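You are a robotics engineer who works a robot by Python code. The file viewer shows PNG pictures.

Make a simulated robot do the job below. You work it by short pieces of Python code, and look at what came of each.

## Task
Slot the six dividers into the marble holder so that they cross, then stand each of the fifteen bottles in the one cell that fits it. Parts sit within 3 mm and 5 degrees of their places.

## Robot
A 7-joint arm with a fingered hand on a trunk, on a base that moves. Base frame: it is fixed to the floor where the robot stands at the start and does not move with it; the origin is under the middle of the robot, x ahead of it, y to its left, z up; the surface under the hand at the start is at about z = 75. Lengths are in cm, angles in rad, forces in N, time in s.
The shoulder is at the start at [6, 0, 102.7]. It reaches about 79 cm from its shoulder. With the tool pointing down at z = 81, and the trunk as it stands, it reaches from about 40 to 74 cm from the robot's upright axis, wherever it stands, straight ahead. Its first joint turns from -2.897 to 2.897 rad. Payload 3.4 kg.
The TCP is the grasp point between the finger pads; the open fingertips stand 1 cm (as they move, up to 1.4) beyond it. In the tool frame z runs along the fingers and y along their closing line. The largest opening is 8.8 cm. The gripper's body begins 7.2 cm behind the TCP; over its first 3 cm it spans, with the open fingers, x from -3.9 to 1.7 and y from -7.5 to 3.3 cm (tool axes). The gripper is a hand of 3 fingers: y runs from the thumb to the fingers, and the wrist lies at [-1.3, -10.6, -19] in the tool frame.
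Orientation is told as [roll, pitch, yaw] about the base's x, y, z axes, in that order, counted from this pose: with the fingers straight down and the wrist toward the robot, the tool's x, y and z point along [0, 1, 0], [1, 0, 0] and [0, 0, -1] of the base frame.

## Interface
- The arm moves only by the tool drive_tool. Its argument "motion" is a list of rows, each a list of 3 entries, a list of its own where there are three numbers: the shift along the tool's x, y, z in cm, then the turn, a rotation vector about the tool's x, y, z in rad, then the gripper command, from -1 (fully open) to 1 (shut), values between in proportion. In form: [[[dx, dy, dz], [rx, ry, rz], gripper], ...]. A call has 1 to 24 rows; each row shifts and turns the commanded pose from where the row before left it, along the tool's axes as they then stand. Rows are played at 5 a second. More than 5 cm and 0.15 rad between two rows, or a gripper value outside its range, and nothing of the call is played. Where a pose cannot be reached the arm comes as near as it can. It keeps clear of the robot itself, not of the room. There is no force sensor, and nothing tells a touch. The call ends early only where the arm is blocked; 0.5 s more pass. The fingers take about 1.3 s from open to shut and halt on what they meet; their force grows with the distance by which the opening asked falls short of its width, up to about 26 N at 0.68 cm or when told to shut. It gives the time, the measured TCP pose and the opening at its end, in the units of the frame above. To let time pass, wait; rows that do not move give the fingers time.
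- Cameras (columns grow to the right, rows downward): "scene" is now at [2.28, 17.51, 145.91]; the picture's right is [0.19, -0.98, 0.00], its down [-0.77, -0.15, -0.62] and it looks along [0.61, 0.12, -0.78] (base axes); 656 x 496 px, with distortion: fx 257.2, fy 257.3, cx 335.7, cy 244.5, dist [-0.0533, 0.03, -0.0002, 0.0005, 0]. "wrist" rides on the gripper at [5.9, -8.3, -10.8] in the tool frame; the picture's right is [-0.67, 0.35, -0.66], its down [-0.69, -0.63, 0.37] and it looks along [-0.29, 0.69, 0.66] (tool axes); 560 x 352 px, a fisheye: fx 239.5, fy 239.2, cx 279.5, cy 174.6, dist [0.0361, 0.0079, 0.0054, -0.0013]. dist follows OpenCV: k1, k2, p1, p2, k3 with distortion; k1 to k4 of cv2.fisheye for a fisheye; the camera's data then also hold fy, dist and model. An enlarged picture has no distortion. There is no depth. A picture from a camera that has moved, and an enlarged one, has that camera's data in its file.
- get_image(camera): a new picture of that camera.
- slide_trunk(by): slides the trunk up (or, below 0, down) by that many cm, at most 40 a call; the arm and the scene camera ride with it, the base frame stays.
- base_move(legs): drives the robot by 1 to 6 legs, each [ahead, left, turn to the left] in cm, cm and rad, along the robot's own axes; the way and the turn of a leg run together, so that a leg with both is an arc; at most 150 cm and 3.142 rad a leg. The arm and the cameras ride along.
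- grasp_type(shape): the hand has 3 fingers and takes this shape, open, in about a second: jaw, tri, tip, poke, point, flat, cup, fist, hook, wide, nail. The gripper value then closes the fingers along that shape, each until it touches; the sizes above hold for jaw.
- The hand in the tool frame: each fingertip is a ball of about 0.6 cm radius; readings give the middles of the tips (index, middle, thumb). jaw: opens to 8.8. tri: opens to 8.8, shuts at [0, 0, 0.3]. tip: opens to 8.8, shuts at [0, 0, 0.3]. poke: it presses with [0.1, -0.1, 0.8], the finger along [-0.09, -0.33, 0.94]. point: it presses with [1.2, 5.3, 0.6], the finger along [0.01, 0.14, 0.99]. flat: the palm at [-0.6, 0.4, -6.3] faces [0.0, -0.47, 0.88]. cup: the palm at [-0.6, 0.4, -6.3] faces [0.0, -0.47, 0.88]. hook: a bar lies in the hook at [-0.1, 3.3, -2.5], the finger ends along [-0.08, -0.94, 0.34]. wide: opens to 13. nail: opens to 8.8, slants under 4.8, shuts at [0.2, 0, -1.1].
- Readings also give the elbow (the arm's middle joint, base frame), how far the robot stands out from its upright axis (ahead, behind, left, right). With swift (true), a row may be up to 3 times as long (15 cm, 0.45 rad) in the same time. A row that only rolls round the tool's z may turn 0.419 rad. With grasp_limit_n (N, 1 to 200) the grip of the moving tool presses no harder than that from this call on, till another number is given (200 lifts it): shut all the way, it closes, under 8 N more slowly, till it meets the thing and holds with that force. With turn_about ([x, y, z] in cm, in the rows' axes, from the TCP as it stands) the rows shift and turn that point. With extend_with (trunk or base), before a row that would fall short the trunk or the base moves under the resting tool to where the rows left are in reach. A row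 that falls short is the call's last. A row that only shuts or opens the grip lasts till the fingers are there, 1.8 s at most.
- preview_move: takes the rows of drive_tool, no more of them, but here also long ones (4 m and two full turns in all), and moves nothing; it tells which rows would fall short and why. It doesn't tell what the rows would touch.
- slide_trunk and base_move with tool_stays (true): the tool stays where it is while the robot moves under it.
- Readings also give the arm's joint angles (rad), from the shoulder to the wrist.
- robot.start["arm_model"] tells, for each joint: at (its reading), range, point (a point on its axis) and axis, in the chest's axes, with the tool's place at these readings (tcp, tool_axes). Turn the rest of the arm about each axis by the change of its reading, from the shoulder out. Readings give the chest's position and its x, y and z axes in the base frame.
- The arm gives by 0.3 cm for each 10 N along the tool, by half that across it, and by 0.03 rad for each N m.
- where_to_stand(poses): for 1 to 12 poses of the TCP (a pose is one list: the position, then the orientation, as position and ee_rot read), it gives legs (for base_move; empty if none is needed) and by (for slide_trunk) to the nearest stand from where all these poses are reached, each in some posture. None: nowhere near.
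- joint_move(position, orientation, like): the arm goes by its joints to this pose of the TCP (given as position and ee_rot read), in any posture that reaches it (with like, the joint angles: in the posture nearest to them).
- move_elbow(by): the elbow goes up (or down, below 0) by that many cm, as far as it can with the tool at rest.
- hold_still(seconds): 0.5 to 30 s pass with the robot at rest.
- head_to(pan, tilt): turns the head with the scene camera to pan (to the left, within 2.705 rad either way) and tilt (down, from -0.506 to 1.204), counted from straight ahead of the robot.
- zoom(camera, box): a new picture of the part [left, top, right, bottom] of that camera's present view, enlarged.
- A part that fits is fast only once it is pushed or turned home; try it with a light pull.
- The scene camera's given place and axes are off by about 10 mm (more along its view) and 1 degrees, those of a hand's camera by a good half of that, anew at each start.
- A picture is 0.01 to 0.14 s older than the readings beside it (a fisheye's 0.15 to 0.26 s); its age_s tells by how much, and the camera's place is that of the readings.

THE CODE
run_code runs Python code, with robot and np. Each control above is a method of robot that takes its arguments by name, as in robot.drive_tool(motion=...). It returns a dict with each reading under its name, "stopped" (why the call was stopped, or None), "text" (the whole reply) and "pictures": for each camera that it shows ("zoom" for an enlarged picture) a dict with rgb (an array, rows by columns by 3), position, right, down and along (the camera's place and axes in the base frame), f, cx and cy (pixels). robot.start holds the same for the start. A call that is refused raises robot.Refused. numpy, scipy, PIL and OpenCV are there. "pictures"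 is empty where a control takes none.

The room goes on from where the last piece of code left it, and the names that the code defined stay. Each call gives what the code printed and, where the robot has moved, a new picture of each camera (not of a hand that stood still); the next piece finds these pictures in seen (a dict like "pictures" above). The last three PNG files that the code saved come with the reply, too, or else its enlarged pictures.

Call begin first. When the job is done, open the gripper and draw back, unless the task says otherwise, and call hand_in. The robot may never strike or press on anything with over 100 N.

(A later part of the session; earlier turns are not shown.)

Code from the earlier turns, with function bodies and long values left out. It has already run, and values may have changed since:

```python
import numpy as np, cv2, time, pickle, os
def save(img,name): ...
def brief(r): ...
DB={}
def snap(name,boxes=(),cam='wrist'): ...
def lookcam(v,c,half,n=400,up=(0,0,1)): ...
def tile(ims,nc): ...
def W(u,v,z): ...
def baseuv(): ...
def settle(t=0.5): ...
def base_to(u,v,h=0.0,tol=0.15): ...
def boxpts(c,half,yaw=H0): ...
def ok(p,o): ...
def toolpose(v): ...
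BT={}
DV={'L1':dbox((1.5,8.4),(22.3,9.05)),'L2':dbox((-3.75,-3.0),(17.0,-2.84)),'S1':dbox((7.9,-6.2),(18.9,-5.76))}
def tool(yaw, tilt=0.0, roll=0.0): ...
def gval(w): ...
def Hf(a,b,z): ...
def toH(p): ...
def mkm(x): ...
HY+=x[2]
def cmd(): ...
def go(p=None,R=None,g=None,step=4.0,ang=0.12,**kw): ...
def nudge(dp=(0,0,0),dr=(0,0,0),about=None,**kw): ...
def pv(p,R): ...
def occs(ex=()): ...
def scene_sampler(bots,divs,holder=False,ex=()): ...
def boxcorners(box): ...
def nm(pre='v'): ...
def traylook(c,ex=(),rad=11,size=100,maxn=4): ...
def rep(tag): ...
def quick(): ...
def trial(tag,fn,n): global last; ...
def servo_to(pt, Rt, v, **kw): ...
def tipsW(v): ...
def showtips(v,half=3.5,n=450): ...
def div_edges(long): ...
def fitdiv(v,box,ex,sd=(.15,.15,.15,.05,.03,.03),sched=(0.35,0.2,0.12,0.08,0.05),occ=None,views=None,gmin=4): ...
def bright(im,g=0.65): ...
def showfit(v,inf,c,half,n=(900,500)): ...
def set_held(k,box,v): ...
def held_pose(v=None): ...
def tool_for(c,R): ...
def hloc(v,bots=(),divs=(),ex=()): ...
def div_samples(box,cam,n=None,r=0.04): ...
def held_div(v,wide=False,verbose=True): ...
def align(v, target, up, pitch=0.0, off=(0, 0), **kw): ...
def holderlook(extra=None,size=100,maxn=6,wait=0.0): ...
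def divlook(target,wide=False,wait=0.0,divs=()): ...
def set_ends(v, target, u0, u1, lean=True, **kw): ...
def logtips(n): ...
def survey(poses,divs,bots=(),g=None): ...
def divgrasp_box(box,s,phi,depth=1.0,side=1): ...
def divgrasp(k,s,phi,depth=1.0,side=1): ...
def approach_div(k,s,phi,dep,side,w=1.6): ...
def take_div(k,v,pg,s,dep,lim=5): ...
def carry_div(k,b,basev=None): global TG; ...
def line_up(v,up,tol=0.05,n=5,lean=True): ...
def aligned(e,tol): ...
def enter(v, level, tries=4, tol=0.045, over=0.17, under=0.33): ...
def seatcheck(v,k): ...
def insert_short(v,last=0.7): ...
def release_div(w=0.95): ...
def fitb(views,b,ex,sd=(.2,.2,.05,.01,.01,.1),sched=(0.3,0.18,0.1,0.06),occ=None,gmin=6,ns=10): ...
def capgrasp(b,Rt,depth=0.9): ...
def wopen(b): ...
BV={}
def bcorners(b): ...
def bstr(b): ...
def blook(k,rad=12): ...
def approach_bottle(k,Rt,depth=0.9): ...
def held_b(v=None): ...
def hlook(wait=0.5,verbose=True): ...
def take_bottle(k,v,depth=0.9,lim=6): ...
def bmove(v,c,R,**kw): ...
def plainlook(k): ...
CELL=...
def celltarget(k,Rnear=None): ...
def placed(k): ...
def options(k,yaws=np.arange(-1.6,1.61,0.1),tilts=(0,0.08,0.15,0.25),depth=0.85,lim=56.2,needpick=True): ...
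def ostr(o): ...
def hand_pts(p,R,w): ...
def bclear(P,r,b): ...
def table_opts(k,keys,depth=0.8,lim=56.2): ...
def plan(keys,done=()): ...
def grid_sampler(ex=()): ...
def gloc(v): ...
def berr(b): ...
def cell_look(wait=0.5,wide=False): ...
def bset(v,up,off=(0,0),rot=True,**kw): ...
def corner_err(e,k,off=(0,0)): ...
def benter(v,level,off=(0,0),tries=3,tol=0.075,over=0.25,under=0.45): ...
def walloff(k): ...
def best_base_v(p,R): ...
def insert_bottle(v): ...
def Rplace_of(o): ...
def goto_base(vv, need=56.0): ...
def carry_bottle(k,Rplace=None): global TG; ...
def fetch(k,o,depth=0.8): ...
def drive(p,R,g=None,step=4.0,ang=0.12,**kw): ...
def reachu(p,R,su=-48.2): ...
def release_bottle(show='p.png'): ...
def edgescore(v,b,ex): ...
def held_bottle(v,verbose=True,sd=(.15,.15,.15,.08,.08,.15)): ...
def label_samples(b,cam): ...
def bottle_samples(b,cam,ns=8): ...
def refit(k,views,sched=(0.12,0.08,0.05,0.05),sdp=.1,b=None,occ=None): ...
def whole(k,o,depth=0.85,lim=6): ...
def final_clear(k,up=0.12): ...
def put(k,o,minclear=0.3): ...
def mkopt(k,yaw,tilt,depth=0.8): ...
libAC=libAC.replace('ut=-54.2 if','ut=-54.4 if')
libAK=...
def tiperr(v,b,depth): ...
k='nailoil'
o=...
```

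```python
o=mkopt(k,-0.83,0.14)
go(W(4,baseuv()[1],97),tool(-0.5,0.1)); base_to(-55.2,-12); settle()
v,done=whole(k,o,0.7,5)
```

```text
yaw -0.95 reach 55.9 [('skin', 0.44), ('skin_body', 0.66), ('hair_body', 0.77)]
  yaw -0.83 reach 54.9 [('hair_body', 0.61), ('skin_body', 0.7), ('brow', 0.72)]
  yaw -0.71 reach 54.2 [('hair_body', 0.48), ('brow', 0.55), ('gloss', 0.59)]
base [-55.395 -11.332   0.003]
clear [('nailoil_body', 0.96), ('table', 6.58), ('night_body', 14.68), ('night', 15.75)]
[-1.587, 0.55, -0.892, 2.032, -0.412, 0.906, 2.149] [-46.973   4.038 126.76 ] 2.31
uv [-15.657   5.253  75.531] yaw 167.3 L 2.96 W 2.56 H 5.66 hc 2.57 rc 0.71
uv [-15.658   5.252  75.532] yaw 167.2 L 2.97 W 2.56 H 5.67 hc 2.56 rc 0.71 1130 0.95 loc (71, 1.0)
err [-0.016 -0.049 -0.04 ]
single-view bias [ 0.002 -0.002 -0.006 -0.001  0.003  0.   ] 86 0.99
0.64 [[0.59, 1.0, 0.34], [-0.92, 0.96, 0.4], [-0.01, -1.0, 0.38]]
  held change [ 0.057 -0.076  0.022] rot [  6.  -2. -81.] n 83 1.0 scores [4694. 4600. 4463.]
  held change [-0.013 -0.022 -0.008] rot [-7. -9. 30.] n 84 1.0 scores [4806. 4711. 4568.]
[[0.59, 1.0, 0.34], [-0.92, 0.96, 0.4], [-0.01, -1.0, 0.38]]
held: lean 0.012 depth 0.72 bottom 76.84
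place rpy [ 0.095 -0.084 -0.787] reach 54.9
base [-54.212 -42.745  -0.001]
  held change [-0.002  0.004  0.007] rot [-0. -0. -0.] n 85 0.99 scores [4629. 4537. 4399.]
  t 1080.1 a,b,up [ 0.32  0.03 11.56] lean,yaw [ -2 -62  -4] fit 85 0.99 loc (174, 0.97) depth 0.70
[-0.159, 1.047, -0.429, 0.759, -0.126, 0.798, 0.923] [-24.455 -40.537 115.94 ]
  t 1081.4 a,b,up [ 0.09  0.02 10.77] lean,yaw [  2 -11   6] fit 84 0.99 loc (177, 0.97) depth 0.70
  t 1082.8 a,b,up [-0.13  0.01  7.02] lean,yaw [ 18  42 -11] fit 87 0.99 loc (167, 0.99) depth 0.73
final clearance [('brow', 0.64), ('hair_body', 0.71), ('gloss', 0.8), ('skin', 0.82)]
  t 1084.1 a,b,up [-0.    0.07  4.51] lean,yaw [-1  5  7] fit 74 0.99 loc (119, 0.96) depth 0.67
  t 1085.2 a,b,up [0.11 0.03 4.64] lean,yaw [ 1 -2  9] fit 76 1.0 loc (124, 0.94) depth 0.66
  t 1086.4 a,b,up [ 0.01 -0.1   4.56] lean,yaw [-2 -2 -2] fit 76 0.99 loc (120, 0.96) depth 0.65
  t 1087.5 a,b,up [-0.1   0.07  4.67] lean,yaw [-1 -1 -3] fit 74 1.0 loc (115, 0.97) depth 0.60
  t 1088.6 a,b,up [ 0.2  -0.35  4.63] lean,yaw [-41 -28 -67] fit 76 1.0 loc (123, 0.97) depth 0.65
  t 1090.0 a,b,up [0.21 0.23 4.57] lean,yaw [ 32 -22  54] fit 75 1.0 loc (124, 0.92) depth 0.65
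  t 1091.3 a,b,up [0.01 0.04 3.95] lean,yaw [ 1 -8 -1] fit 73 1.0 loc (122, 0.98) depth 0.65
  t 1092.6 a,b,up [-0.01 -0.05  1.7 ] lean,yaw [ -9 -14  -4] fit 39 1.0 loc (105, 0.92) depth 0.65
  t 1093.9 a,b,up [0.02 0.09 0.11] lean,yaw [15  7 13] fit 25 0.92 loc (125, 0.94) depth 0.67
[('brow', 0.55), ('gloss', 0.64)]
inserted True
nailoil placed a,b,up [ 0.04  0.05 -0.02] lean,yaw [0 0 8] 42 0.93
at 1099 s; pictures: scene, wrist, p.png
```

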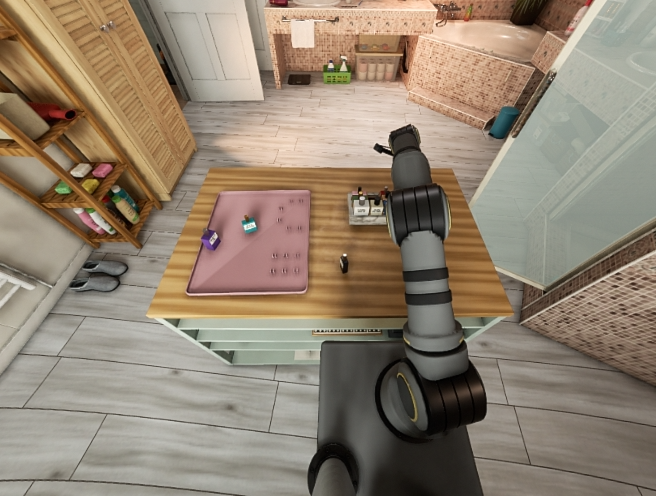

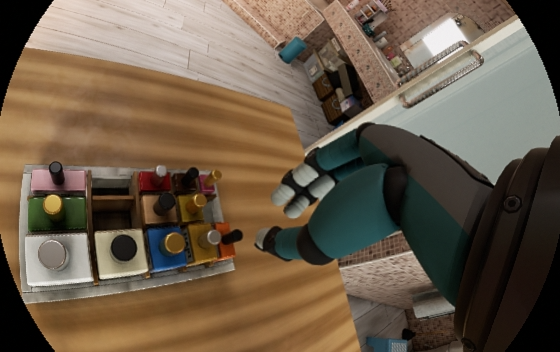

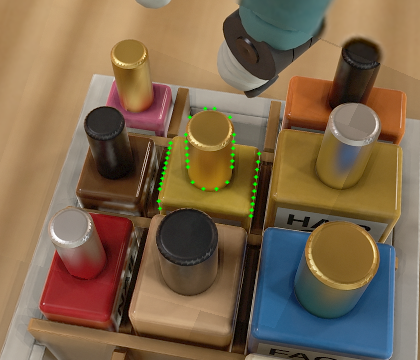

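```python
k='lash'; BV['lash']=[]
for yaw,t in ((-0.6,0.1),(-0.7,0.12)): print(yaw,t); o=mkopt(k,yaw,t)
o=mkopt(k,-0.62,0.11)
v=fetch(k,o,0.75); v=take_bottle(k,v,0.75,5)
```

```text
-0.6 0.1
  yaw -0.72 reach 55.0 [('nailoil', 0.57), ('gloss', 0.68), ('hair_body', 0.74)]
  yaw -0.6 reach 54.3 [('gloss', 0.54), ('hair_body', 0.65), ('lipoil_body', 0.72)]
  yaw -0.48 reach 53.8 [('gloss', 0.4), ('lipoil_body', 0.58), ('hair_body', 0.62)]
-0.7 0.12
  yaw -0.82 reach 55.3 [('nailoil', 0.39), ('gloss', 0.79), ('hair_body', 0.85)]
  yaw -0.7 reach 54.5 [('nailoil', 0.62), ('gloss', 0.68), ('hair_body', 0.73)]
  yaw -0.58 reach 53.9 [('gloss', 0.51), ('hair_body', 0.64), ('lipoil_body', 0.7)]
  yaw -0.74 reach 55.0 [('nailoil', 0.53), ('gloss', 0.71), ('hair_body', 0.76)]
  yaw -0.62 reach 54.2 [('gloss', 0.57), ('hair_body', 0.66), ('lipoil_body', 0.75)]
  yaw -0.5 reach 53.7 [('gloss', 0.42), ('lipoil_body', 0.6), ('hair_body', 0.62)]
base [-54.212 -42.745  -0.001]
clear [('lash_body', 0.99), ('table', 6.46), ('holder', 16.82), ('milk_body', 17.27)]
[-1.342, 0.288, -0.871, 2.299, -1.203, 0.321, 2.019] [-43.838 -33.657 129.94 ] 2.26
uv [ -9.928 -30.048  75.104] yaw 17.3 L 2.96 W 1.75 H 5.96 hc 2.63 rc 0.62
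uv [ -9.934 -30.06   75.105] yaw 17.4 L 2.96 W 1.75 H 5.96 hc 2.63 rc 0.61 191 0.97 loc (69, 0.9855072463768116)
err [ 0.078 -0.024  0.045]
single-view bias [-0.003 -0.004  0.001 -0.003 -0.003  0.011] 88 0.98
0.42 [[0.52, 1.02, 0.3], [-0.89, 0.88, 0.23], [-0.05, -0.88, 0.27]]
  held change [ 0.018 -0.039  0.016] rot [ -3.  -1. -52.] n 85 0.96 scores [3587. 3537. 3477.]
  held change [ 0.003  0.007 -0.016] rot [ 3. -1.  9.] n 86 0.92 scores [4084. 4003. 4075.]
[[0.52, 1.02, 0.3], [-0.89, 0.88, 0.23], [-0.05, -0.88, 0.27]]
at 1113 s; pictures: scene, wrist, m.png
```

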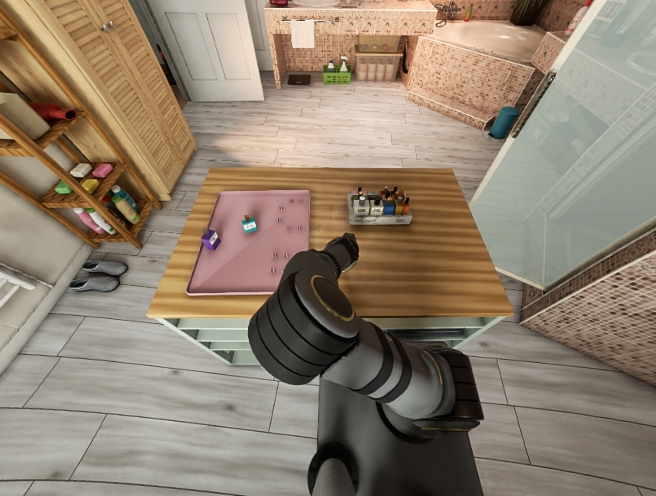

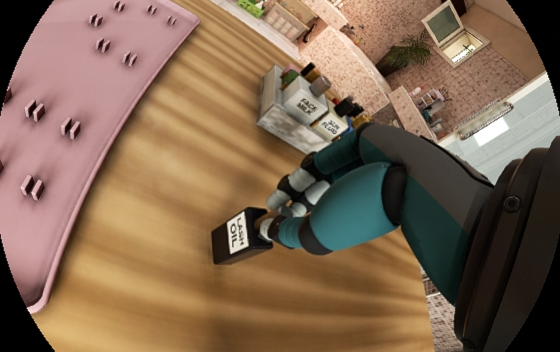

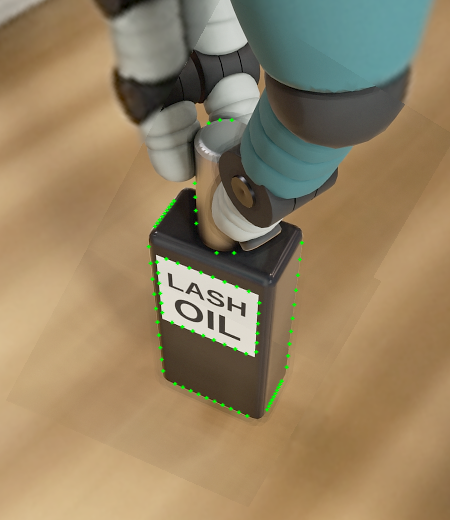

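```python
v,done=put(k,o)
```

```text
place rpy [ 0.02  -0.049 -0.55 ] reach 54.9
base [-54.644 -47.629  -0.002]
  held change [ 0.004 -0.004 -0.006] rot [ 0.  1. -1.] n 84 0.99 scores [4510. 4420. 4287.]
  t 1121.1 a,b,up [ 0.32 -0.06 11.32] lean,yaw [-11 -19 -22] fit 84 0.99 loc (181, 0.96) depth 0.79
[-0.112, 1.063, -0.307, 0.686, -0.119, 0.812, 0.651] [-24.353 -46.386 115.81 ]
  t 1122.3 a,b,up [ 0.    0.01 10.79] lean,yaw [-1 -2 -7] fit 82 0.99 loc (176, 0.94) depth 0.80
  t 1123.7 a,b,up [ 0.08 -0.09  7.16] lean,yaw [-2 -6  2] fit 84 0.99 loc (135, 0.92) depth 0.80
final clearance [('gloss', 0.57), ('lipoil_body', 0.66), ('hair_body', 0.66), ('hair', 0.95)]
  t 1125.1 a,b,up [0.04 0.03 4.61] lean,yaw [5 4 2] fit 77 0.99 loc (122, 0.89) depth 0.81
  t 1126.3 a,b,up [-0.04 -0.01  4.07] lean,yaw [ 0 -7 -9] fit 71 0.99 loc (132, 0.99) depth 0.80
  t 1127.4 a,b,up [ 0.04 -0.07  3.12] lean,yaw [-1  2  3] fit 59 0.98 loc (129, 0.88) depth 0.78
  t 1128.6 a,b,up [0.05 0.05 2.39] lean,yaw [13  0 -1] fit 50 0.96 loc (116, 0.87) depth 0.77
  t 1129.8 a,b,up [0.07 0.07 1.65] lean,yaw [ 13 -10  -4] fit 40 1.0 loc (107, 0.89) depth 0.76
  t 1131.0 a,b,up [0.09 0.13 0.16] lean,yaw [  7 -13   4] fit 22 0.95 loc (95, 0.76) depth 0.76
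[('gloss', 0.61), ('hair_body', 0.62)]
inserted True
lash placed a,b,up [0.1  0.04 0.02] lean,yaw [-2  1  5] 36 0.89
at 1136 s; pictures: scene, wrist, p.png
```

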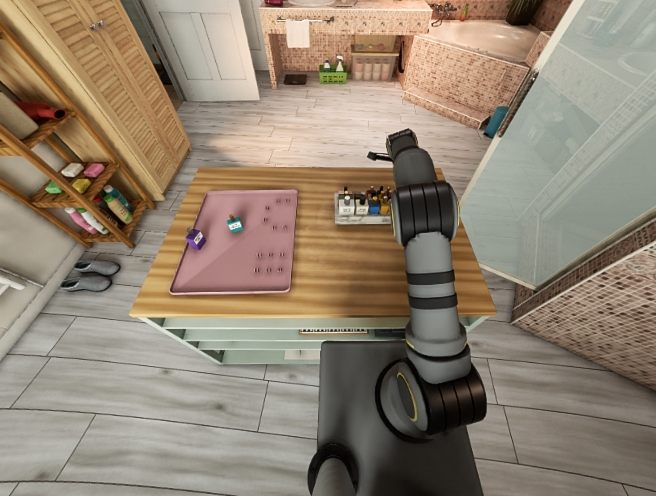

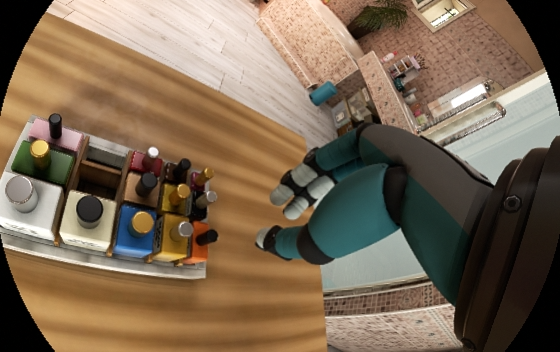

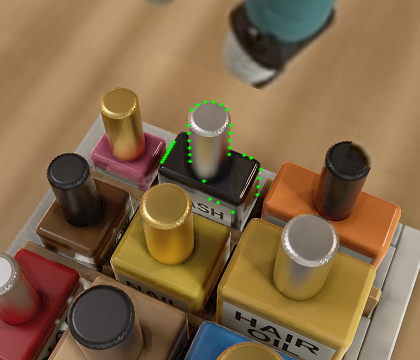

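```python
k='eye'; o=mkopt(k,-0.2,0.19); v,done=whole(k,o,0.78,5)
```

```text
yaw -0.32 reach 54.8 [('L2', 1.18), ('nailcol_body', 1.63), ('fig_body', 1.7)]
  yaw -0.2 reach 54.6 [('L2', 1.18), ('nailcol_body', 1.75), ('fig_body', 1.86)]
  yaw -0.08 reach 54.6 [('L2', 1.18), ('nailcol_body', 1.87), ('fig_body', 2.02)]
base [-54.92  -26.641   0.003]
clear [('eye_body', 0.83), ('table', 5.56), ('night_body', 9.87), ('night', 10.02)]
[-0.737, 0.852, -0.293, 1.342, -0.387, 0.195, 0.803] [-32.31  -12.419 120.28 ] 2.03
uv [ 6.276  3.741 75.534] yaw 114.1 L 4.35 W 2.17 H 4.94 hc 2.53 rc 0.61
uv [ 6.276  3.743 75.537] yaw 114.1 L 4.36 W 2.17 H 4.94 hc 2.53 rc 0.61 1207 0.98 loc (150, 0.9666666666666667)
err [ 0.017 -0.065 -0.153]
err [0.014 0.045 0.031]
single-view bias [ 0.024  0.001 -0.028  0.     0.004  0.004] 74 0.97
0.69 [[0.49, 0.96, 0.3], [-0.9, 0.91, 0.3], [0.04, -0.97, 0.17]]
  held change [ 0.182 -0.006  0.022] rot [ -7. -11. -54.] n 79 1.0 scores [4196. 4114. 4000.]
  held change [ 0.032 -0.024 -0.055] rot [ 1.  1. 23.] n 79 0.99 scores [4335. 4248. 4109.]
[[0.51, 0.97, 0.39], [-1.03, 0.93, 0.38], [-0.07, -0.88, 0.29]]
held: lean 0.012 depth 0.73 bottom 76.82
place rpy [ 0.043 -0.168 -0.162] reach 54.7
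base [-54.221 -41.212   0.002]
  held change [-0.002  0.     0.003] rot [ 0. -0. -0.] n 78 1.0 scores [4369. 4282. 4152.]
  t 1159.6 a,b,up [ 0.41  0.02 11.3 ] lean,yaw [ 25 -47 -24] fit 78 1.0 loc (110, 0.97) depth 0.69
[0.035, 1.033, 0.068, 0.794, -0.255, 0.517, 0.321] [-24.468 -41.927 116.22 ]
  t 1161.0 a,b,up [ 0.12  0.01 10.81] lean,yaw [ 5 -8  5] fit 80 0.99 loc (120, 0.97) depth 0.69
  t 1162.7 a,b,up [-0.23  0.1   7.25] lean,yaw [-2 -2 -5] fit 79 1.0 loc (94, 0.98) depth 0.70
final clearance [('L2', 1.44), ('nailcol_body', 1.91), ('fig_body', 1.98)]
  t 1164.2 a,b,up [ 0.18 -0.26  4.63] lean,yaw [-34 -23  57] fit 81 0.99 loc (64, 0.98) depth 0.72
  t 1165.6 a,b,up [ 0.06 -0.04  4.65] lean,yaw [-10  -8   0] fit 78 1.0 loc (77, 0.96) depth 0.72
  t 1166.8 a,b,up [ 0.16 -0.02  3.87] lean,yaw [  5  -4 -59] fit 66 1.0 loc (78, 0.95) depth 0.73
  t 1168.2 a,b,up [-0.   -0.07  3.21] lean,yaw [-3  7 -9] fit 55 0.98 loc (68, 1.0) depth 0.72
  t 1169.5 a,b,up [-0.15  0.06  2.49] lean,yaw [ 6 31 16] fit 53 1.0 loc (64, 1.0) depth 0.69
  t 1170.7 a,b,up [-0.26  0.11  1.64] lean,yaw [ 9 30  7] fit 40 0.93 loc (61, 1.0) depth 0.69
  t 1171.9 a,b,up [-0.15 -0.04  0.04] lean,yaw [ 2 15 -7] fit 23 0.91 loc (56, 1.0) depth 0.70
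[('L2', 1.33), ('nailcol_body', 1.79)]
inserted True
eye placed a,b,up [-0.02 -0.03 -0.01] lean,yaw [0 1 3] 46 0.96
at 1177 s; pictures: scene, wrist, p.png
```

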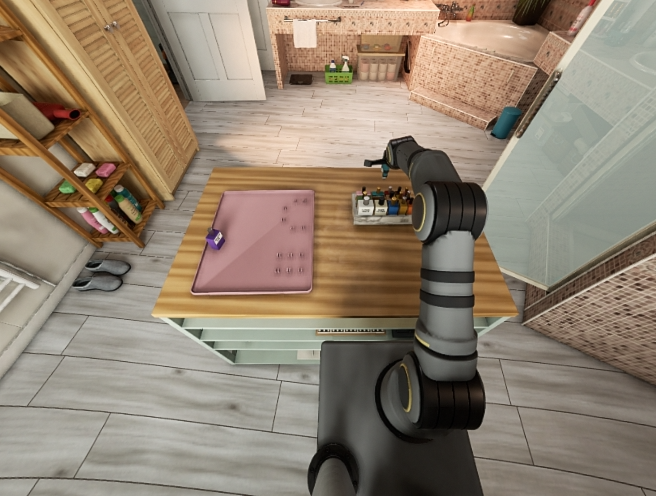

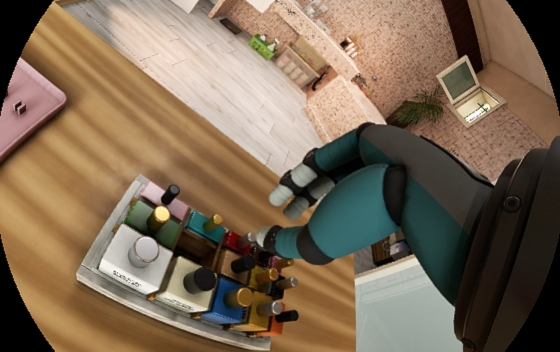

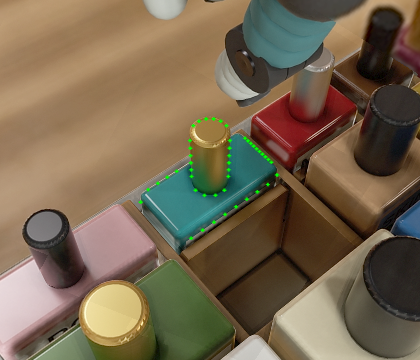

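```python
k='night'; o=mkopt(k,-0.85,0.13); v,done=whole(k,o,0.75,7)
```

```text
yaw -0.97 reach 56.0 [('skin', 0.41), ('eye', 0.99), ('sun_body', 1.08)]
  yaw -0.85 reach 55.0 [('skin', 0.69), ('eye', 0.83), ('sun_body', 0.93)]
  yaw -0.73 reach 54.2 [('eye', 0.69), ('sun_body', 0.77), ('sun', 1.01)]
base [-55.603 -20.528  -0.007]
clear [('night_body', 0.88), ('table', 6.95), ('holder', 44.15), ('milk_body', 44.8)]
[-0.6, 0.744, 0.052, 1.401, -0.339, 0.279, 0.517] [-32.818  -9.402 122.21 ] 2.46
uv [-0.802 15.575 75.53 ] yaw 164.9 L 4.35 W 2.96 H 6.04 hc 2.61 rc 0.81
uv [-0.802 15.572 75.53 ] yaw 164.7 L 4.35 W 2.97 H 6.03 hc 2.61 rc 0.81 1068 0.98 loc (42, 0.9761904761904762)
err [-0.07  -0.036 -0.049]
single-view bias [-0.004 -0.005  0.008 -0.002 -0.    -0.006] 53 1.0
0.85 [[0.64, 0.98, 0.39], [-0.86, 0.92, 0.26], [0.01, -1.24, 0.21]]
  held change [0.048 0.025 0.049] rot [-2. -3. -7.] n 54 1.0 scores [2815. 2759. 2498.]
  held change [ 0.007 -0.019 -0.013] rot [-7.  8.  1.] n 52 1.0 scores [2658. 2602. 2229.]
[[0.64, 0.98, 0.39], [-0.86, 0.92, 0.26], [0.01, -1.24, 0.21]]
held: lean 0.011 depth 0.67 bottom 76.74
place rpy [ 0.108 -0.091 -0.845] reach 54.7
base [-54.216 -35.155   0.003]
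  held change [ 0.001 -0.003 -0.001] rot [1. 0. 0.] n 53 0.98 scores [2859. 2798. 2720.]
  t 1200.7 a,b,up [ 0.37  0.11 11.29] lean,yaw [ 16 -42  19] fit 53 0.98 loc (104, 0.97) depth 0.69
[-0.169, 1.025, -0.412, 0.798, -0.197, 0.805, 1.021] [-24.628 -32.372 116.73 ]
  t 1202.1 a,b,up [ 0.04 -0.06 10.86] lean,yaw [  1   2 -29] fit 52 1.0 loc (144, 0.96) depth 0.66
  t 1203.6 a,b,up [-0.1   0.01  7.24] lean,yaw [-10   2 -22] fit 52 0.98 loc (89, 0.88) depth 0.67
final clearance [('skin', 0.81), ('eye', 0.85), ('sun_body', 1.0)]
  t 1204.9 a,b,up [-0.04  0.01  4.63] lean,yaw [ 1  2 18] fit 51 0.98 loc (81, 0.99) depth 0.69
  t 1206.4 a,b,up [ 0.06 -0.09  4.7 ] lean,yaw [-1 -6 19] fit 54 0.98 loc (73, 0.99) depth 0.69
  t 1207.7 a,b,up [-0.01  0.04  4.48] lean,yaw [-1  2  1] fit 53 0.94 loc (103, 0.93) depth 0.69
  t 1208.9 a,b,up [-0.07  0.15  4.06] lean,yaw [18  1  6] fit 39 1.0 loc (93, 0.98) depth 0.69
  t 1210.1 a,b,up [ 0.03 -0.11  1.63] lean,yaw [-12 -10  -5] fit 24 1.0 loc (89, 0.98) depth 0.69
  t 1211.4 a,b,up [0.11 0.07 0.05] lean,yaw [ 0 -7 -5] fit 29 0.97 loc (77, 0.97) depth 0.69
[('eye', 0.76), ('skin', 0.79)]
inserted True
night placed a,b,up [ 0.07  0.03 -0.03] lean,yaw [-1 -2 -5] 50 0.94
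at 1216 s; pictures: scene, wrist, p.png
```

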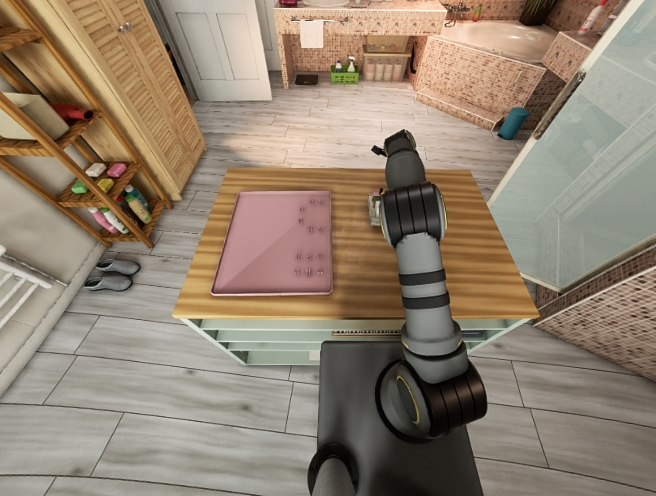

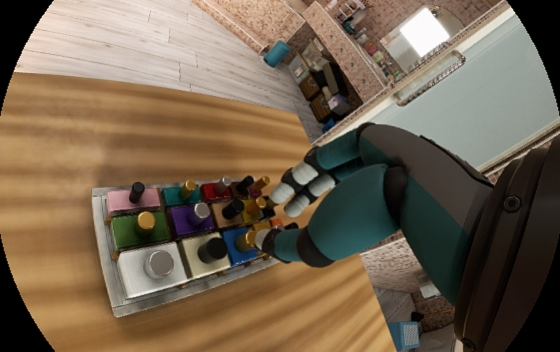

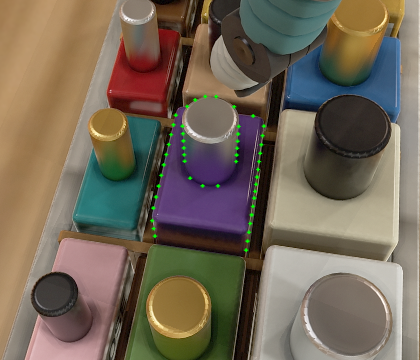

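```python
go(W(6,-40,96),tool(-0.4,0.1),gval(8.0)); base_to(-54.8,-43); settle()
SP=[(W(10,-40,96),tool(-0.7,0.05)),(W(12,-46,95),tool(-0.2,0.0)),(W(10,-51,95),tool(0.4,0)),(W(6,-57,95),tool(1.0,0)),(W(2,-48,94),tool(0.2,0))]
vs=[]
for p,R in SP:
    if not ok(p,R): continue
    go(p,R); v=holderlook(boxpts(Hf(0,0,83),[5,10,2.5],HY),wait=0.5); hloc(v); vs.append(v); print('holder shift',np.round(v['loc'][0][:3],2),v['loc'][1:])
for kk in CELL:
    TG=celltarget(kk,BT[kk]['R']); b,inf,x=fitb(vs,BT[kk],kk,sd=(.15,.15,.3,.03,.03,.05),sched=(0.25,0.15,0.08,0.05)); BT[kk]=b; e=berr(b)
    print(f'{kk:8s} off (mm)',np.round(e[:3]*10,1),'deg',np.round(np.degrees(e[3:]),1),inf['n'],round(inf['inl'],2))
for kk in DV:
    c,R,h=DV[kk]; bx,inf,x=fitdiv(None,DV[kk],kk,views=vs,sched=(0.2,0.12,0.07,0.05),sd=(.1,.1,.2,.01,.01,.01))
    ends=np.array([bx[0]+s*h[0]*bx[1][:,0]+h[2]*bx[1][:,2] for s in(-1,1)]); print(kk,toH(ends[0]),toH(ends[1]),inf['n'],round(inf['inl'],2))
save(tile([bright(lookcam(vs[i],Hf(0,0,80),14,(900,520))['rgb'],0.85) for i in (1,-1)],1),'m.png')
```

```text
holder shift [-0.    0.05 -0.02] (33, 0.94)
holder shift [-0.04 -0.01 -0.  ] (55, 0.93)
holder shift [-0.03  0.01  0.01] (69, 0.88)
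holder shift [0.01 0.06 0.02] (70, 0.91)
holder shift [ 0.06 -0.02  0.03] (65, 0.98)
milk     off (mm) [-0.5 -1.  -0.1] deg [-0.   0.4 -0.2] 321 0.97
sun      off (mm) [ 0.6 -1.2  0.2] deg [-0.   0.2  0.1] 345 0.94
toner    off (mm) [0.6 0.2 0.1] deg [0.2 0.3 1.8] 220 0.97
hair     off (mm) [ 0.7 -0.4  0.3] deg [0.3 0.2 1.1] 246 0.94
lipoil   off (mm) [ 0.1 -0.7 -0.2] deg [-0.3  0.1 -0.8] 212 0.94
fig      off (mm) [ 0.  -0.2 -0.1] deg [ 0.2 -0.3  0.8] 162 1.0
night    off (mm) [ 0.6  0.4 -0.2] deg [ 0.3 -0.1  0.2] 179 0.97
skin     off (mm) [-0.3  0.2  0.5] deg [0.4 0.3 0.9] 167 0.96
nailoil  off (mm) [-0.1  0.6 -0.3] deg [-0.3  0.3  0.1] 138 0.87
lash     off (mm) [ 1.7 -0.2  0.1] deg [-0.4 -0.7 -0.1] 143 0.92
rose     off (mm) [0.4 0.1 0.1] deg [ 0.1  0.2 -0.5] 187 0.97
eye      off (mm) [-0.7 -0.7  0.1] deg [ 0.1  0.8 -0.2] 126 0.97
nailcol  off (mm) [ 1.3  0.4 -0.4] deg [-0.1 -0.9  0.1] 131 0.96
brow     off (mm) [ 0.9  0.2 -0.3] deg [-0.3 -0.3  0.8] 96 0.93
gloss    off (mm) [-0.2 -0.3 -1.2] deg [-0.1  0.1 -0.3] 99 0.96
L1 [-0.983 10.417 80.566] [ -0.949 -10.383  80.521] 10 0.9
L2 [ 2.558 10.426 80.567] [  2.561 -10.374  80.538] 14 0.79
S1 [-5.599 -7.915 80.569] [ 5.561 -7.863 80.569] 61 0.97
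S2 [-5.599 -4.71  80.529] [ 5.561 -4.65  80.523] 77 0.95
S3 [-5.603 -0.741 80.528] [ 5.557 -0.717 80.508] 66 0.95
S4 [-5.62   4.244 80.564] [ 5.54   4.277 80.601] 92 0.87
at 1230 s; pictures: scene, wrist, m.png
```

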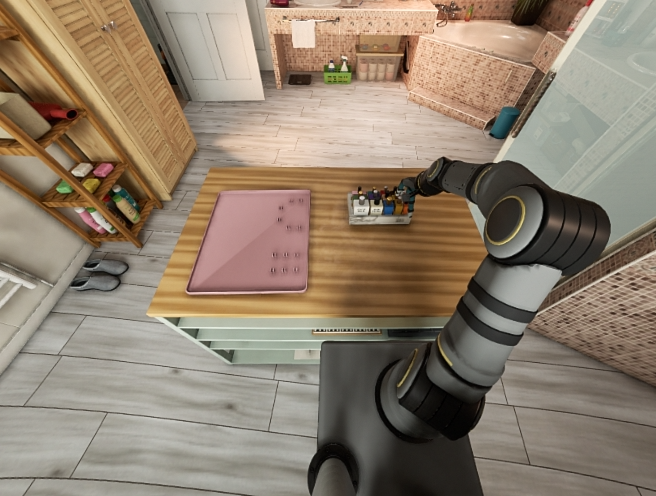

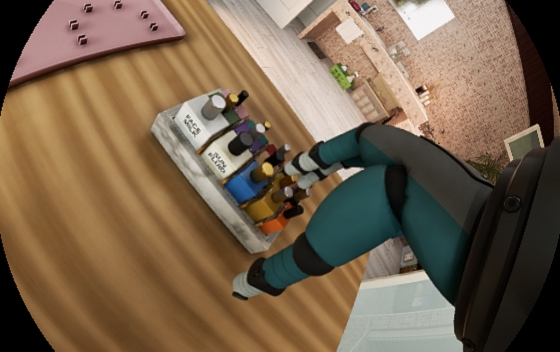

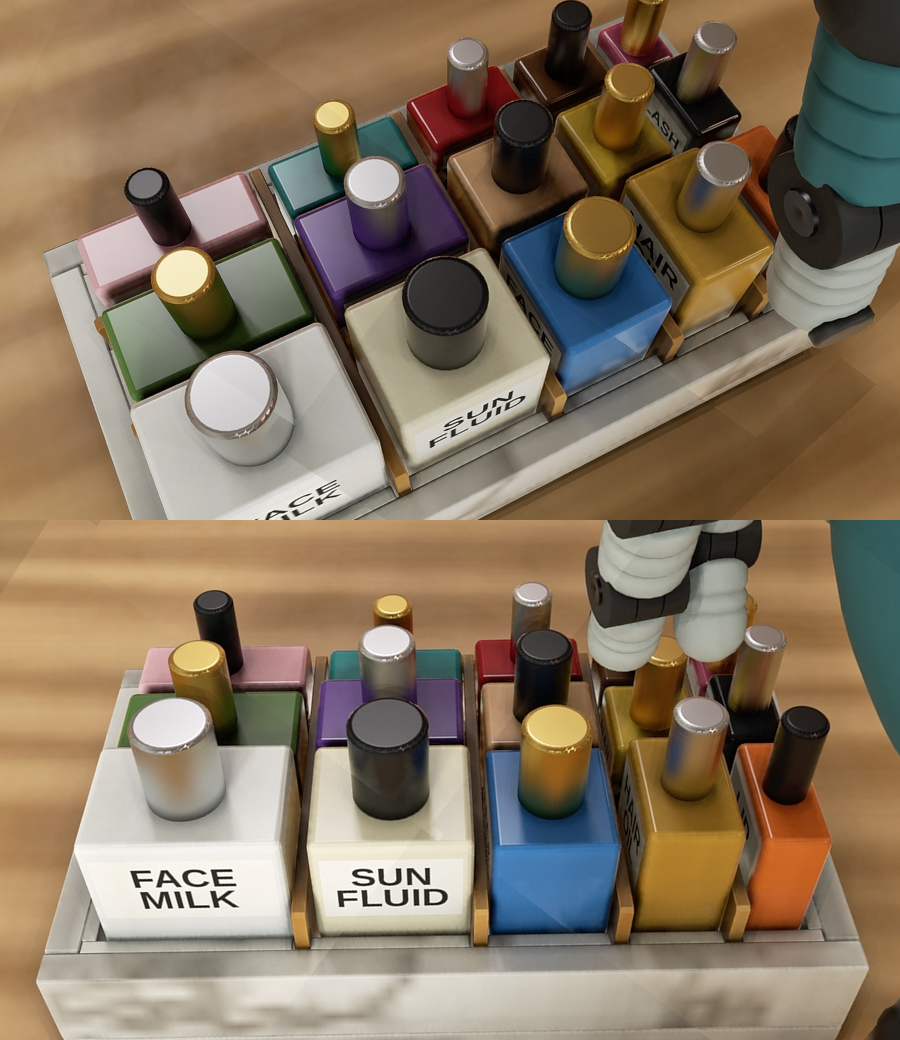

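```python
go(W(-6,-42,102),tool(0,0),-1.0)
r=base_to(-62,-40); r=settle(3); brief(r)
v=snap('final',[[330,140,440,225]],cam='scene')
```

```text
t 1235.9 pos [63.91, 1.42, 101.99] rot [0.004, -0.002, 0.125] w 8.09 stopped None base [15.57, -5.93, 0.124]
at 1236 s; pictures: scene, wrist, 4514_zoom.png
```

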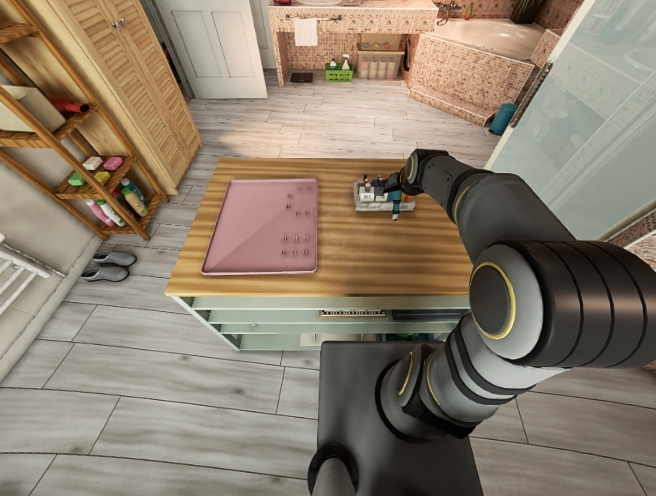

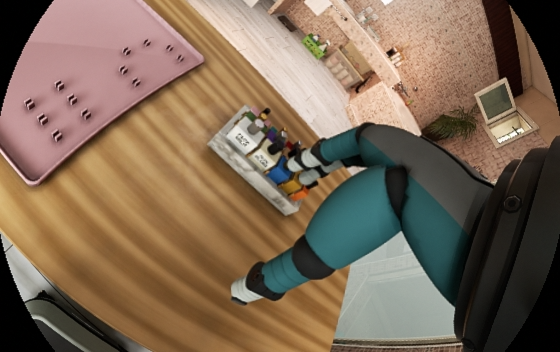

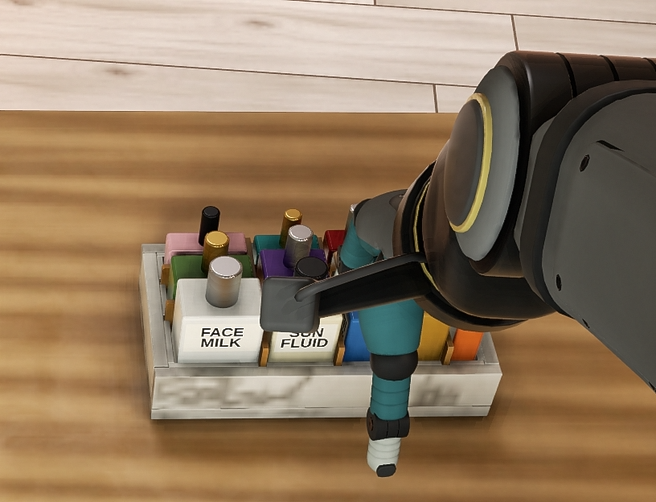

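Request:
hand_in()

```text
Handed in.
```

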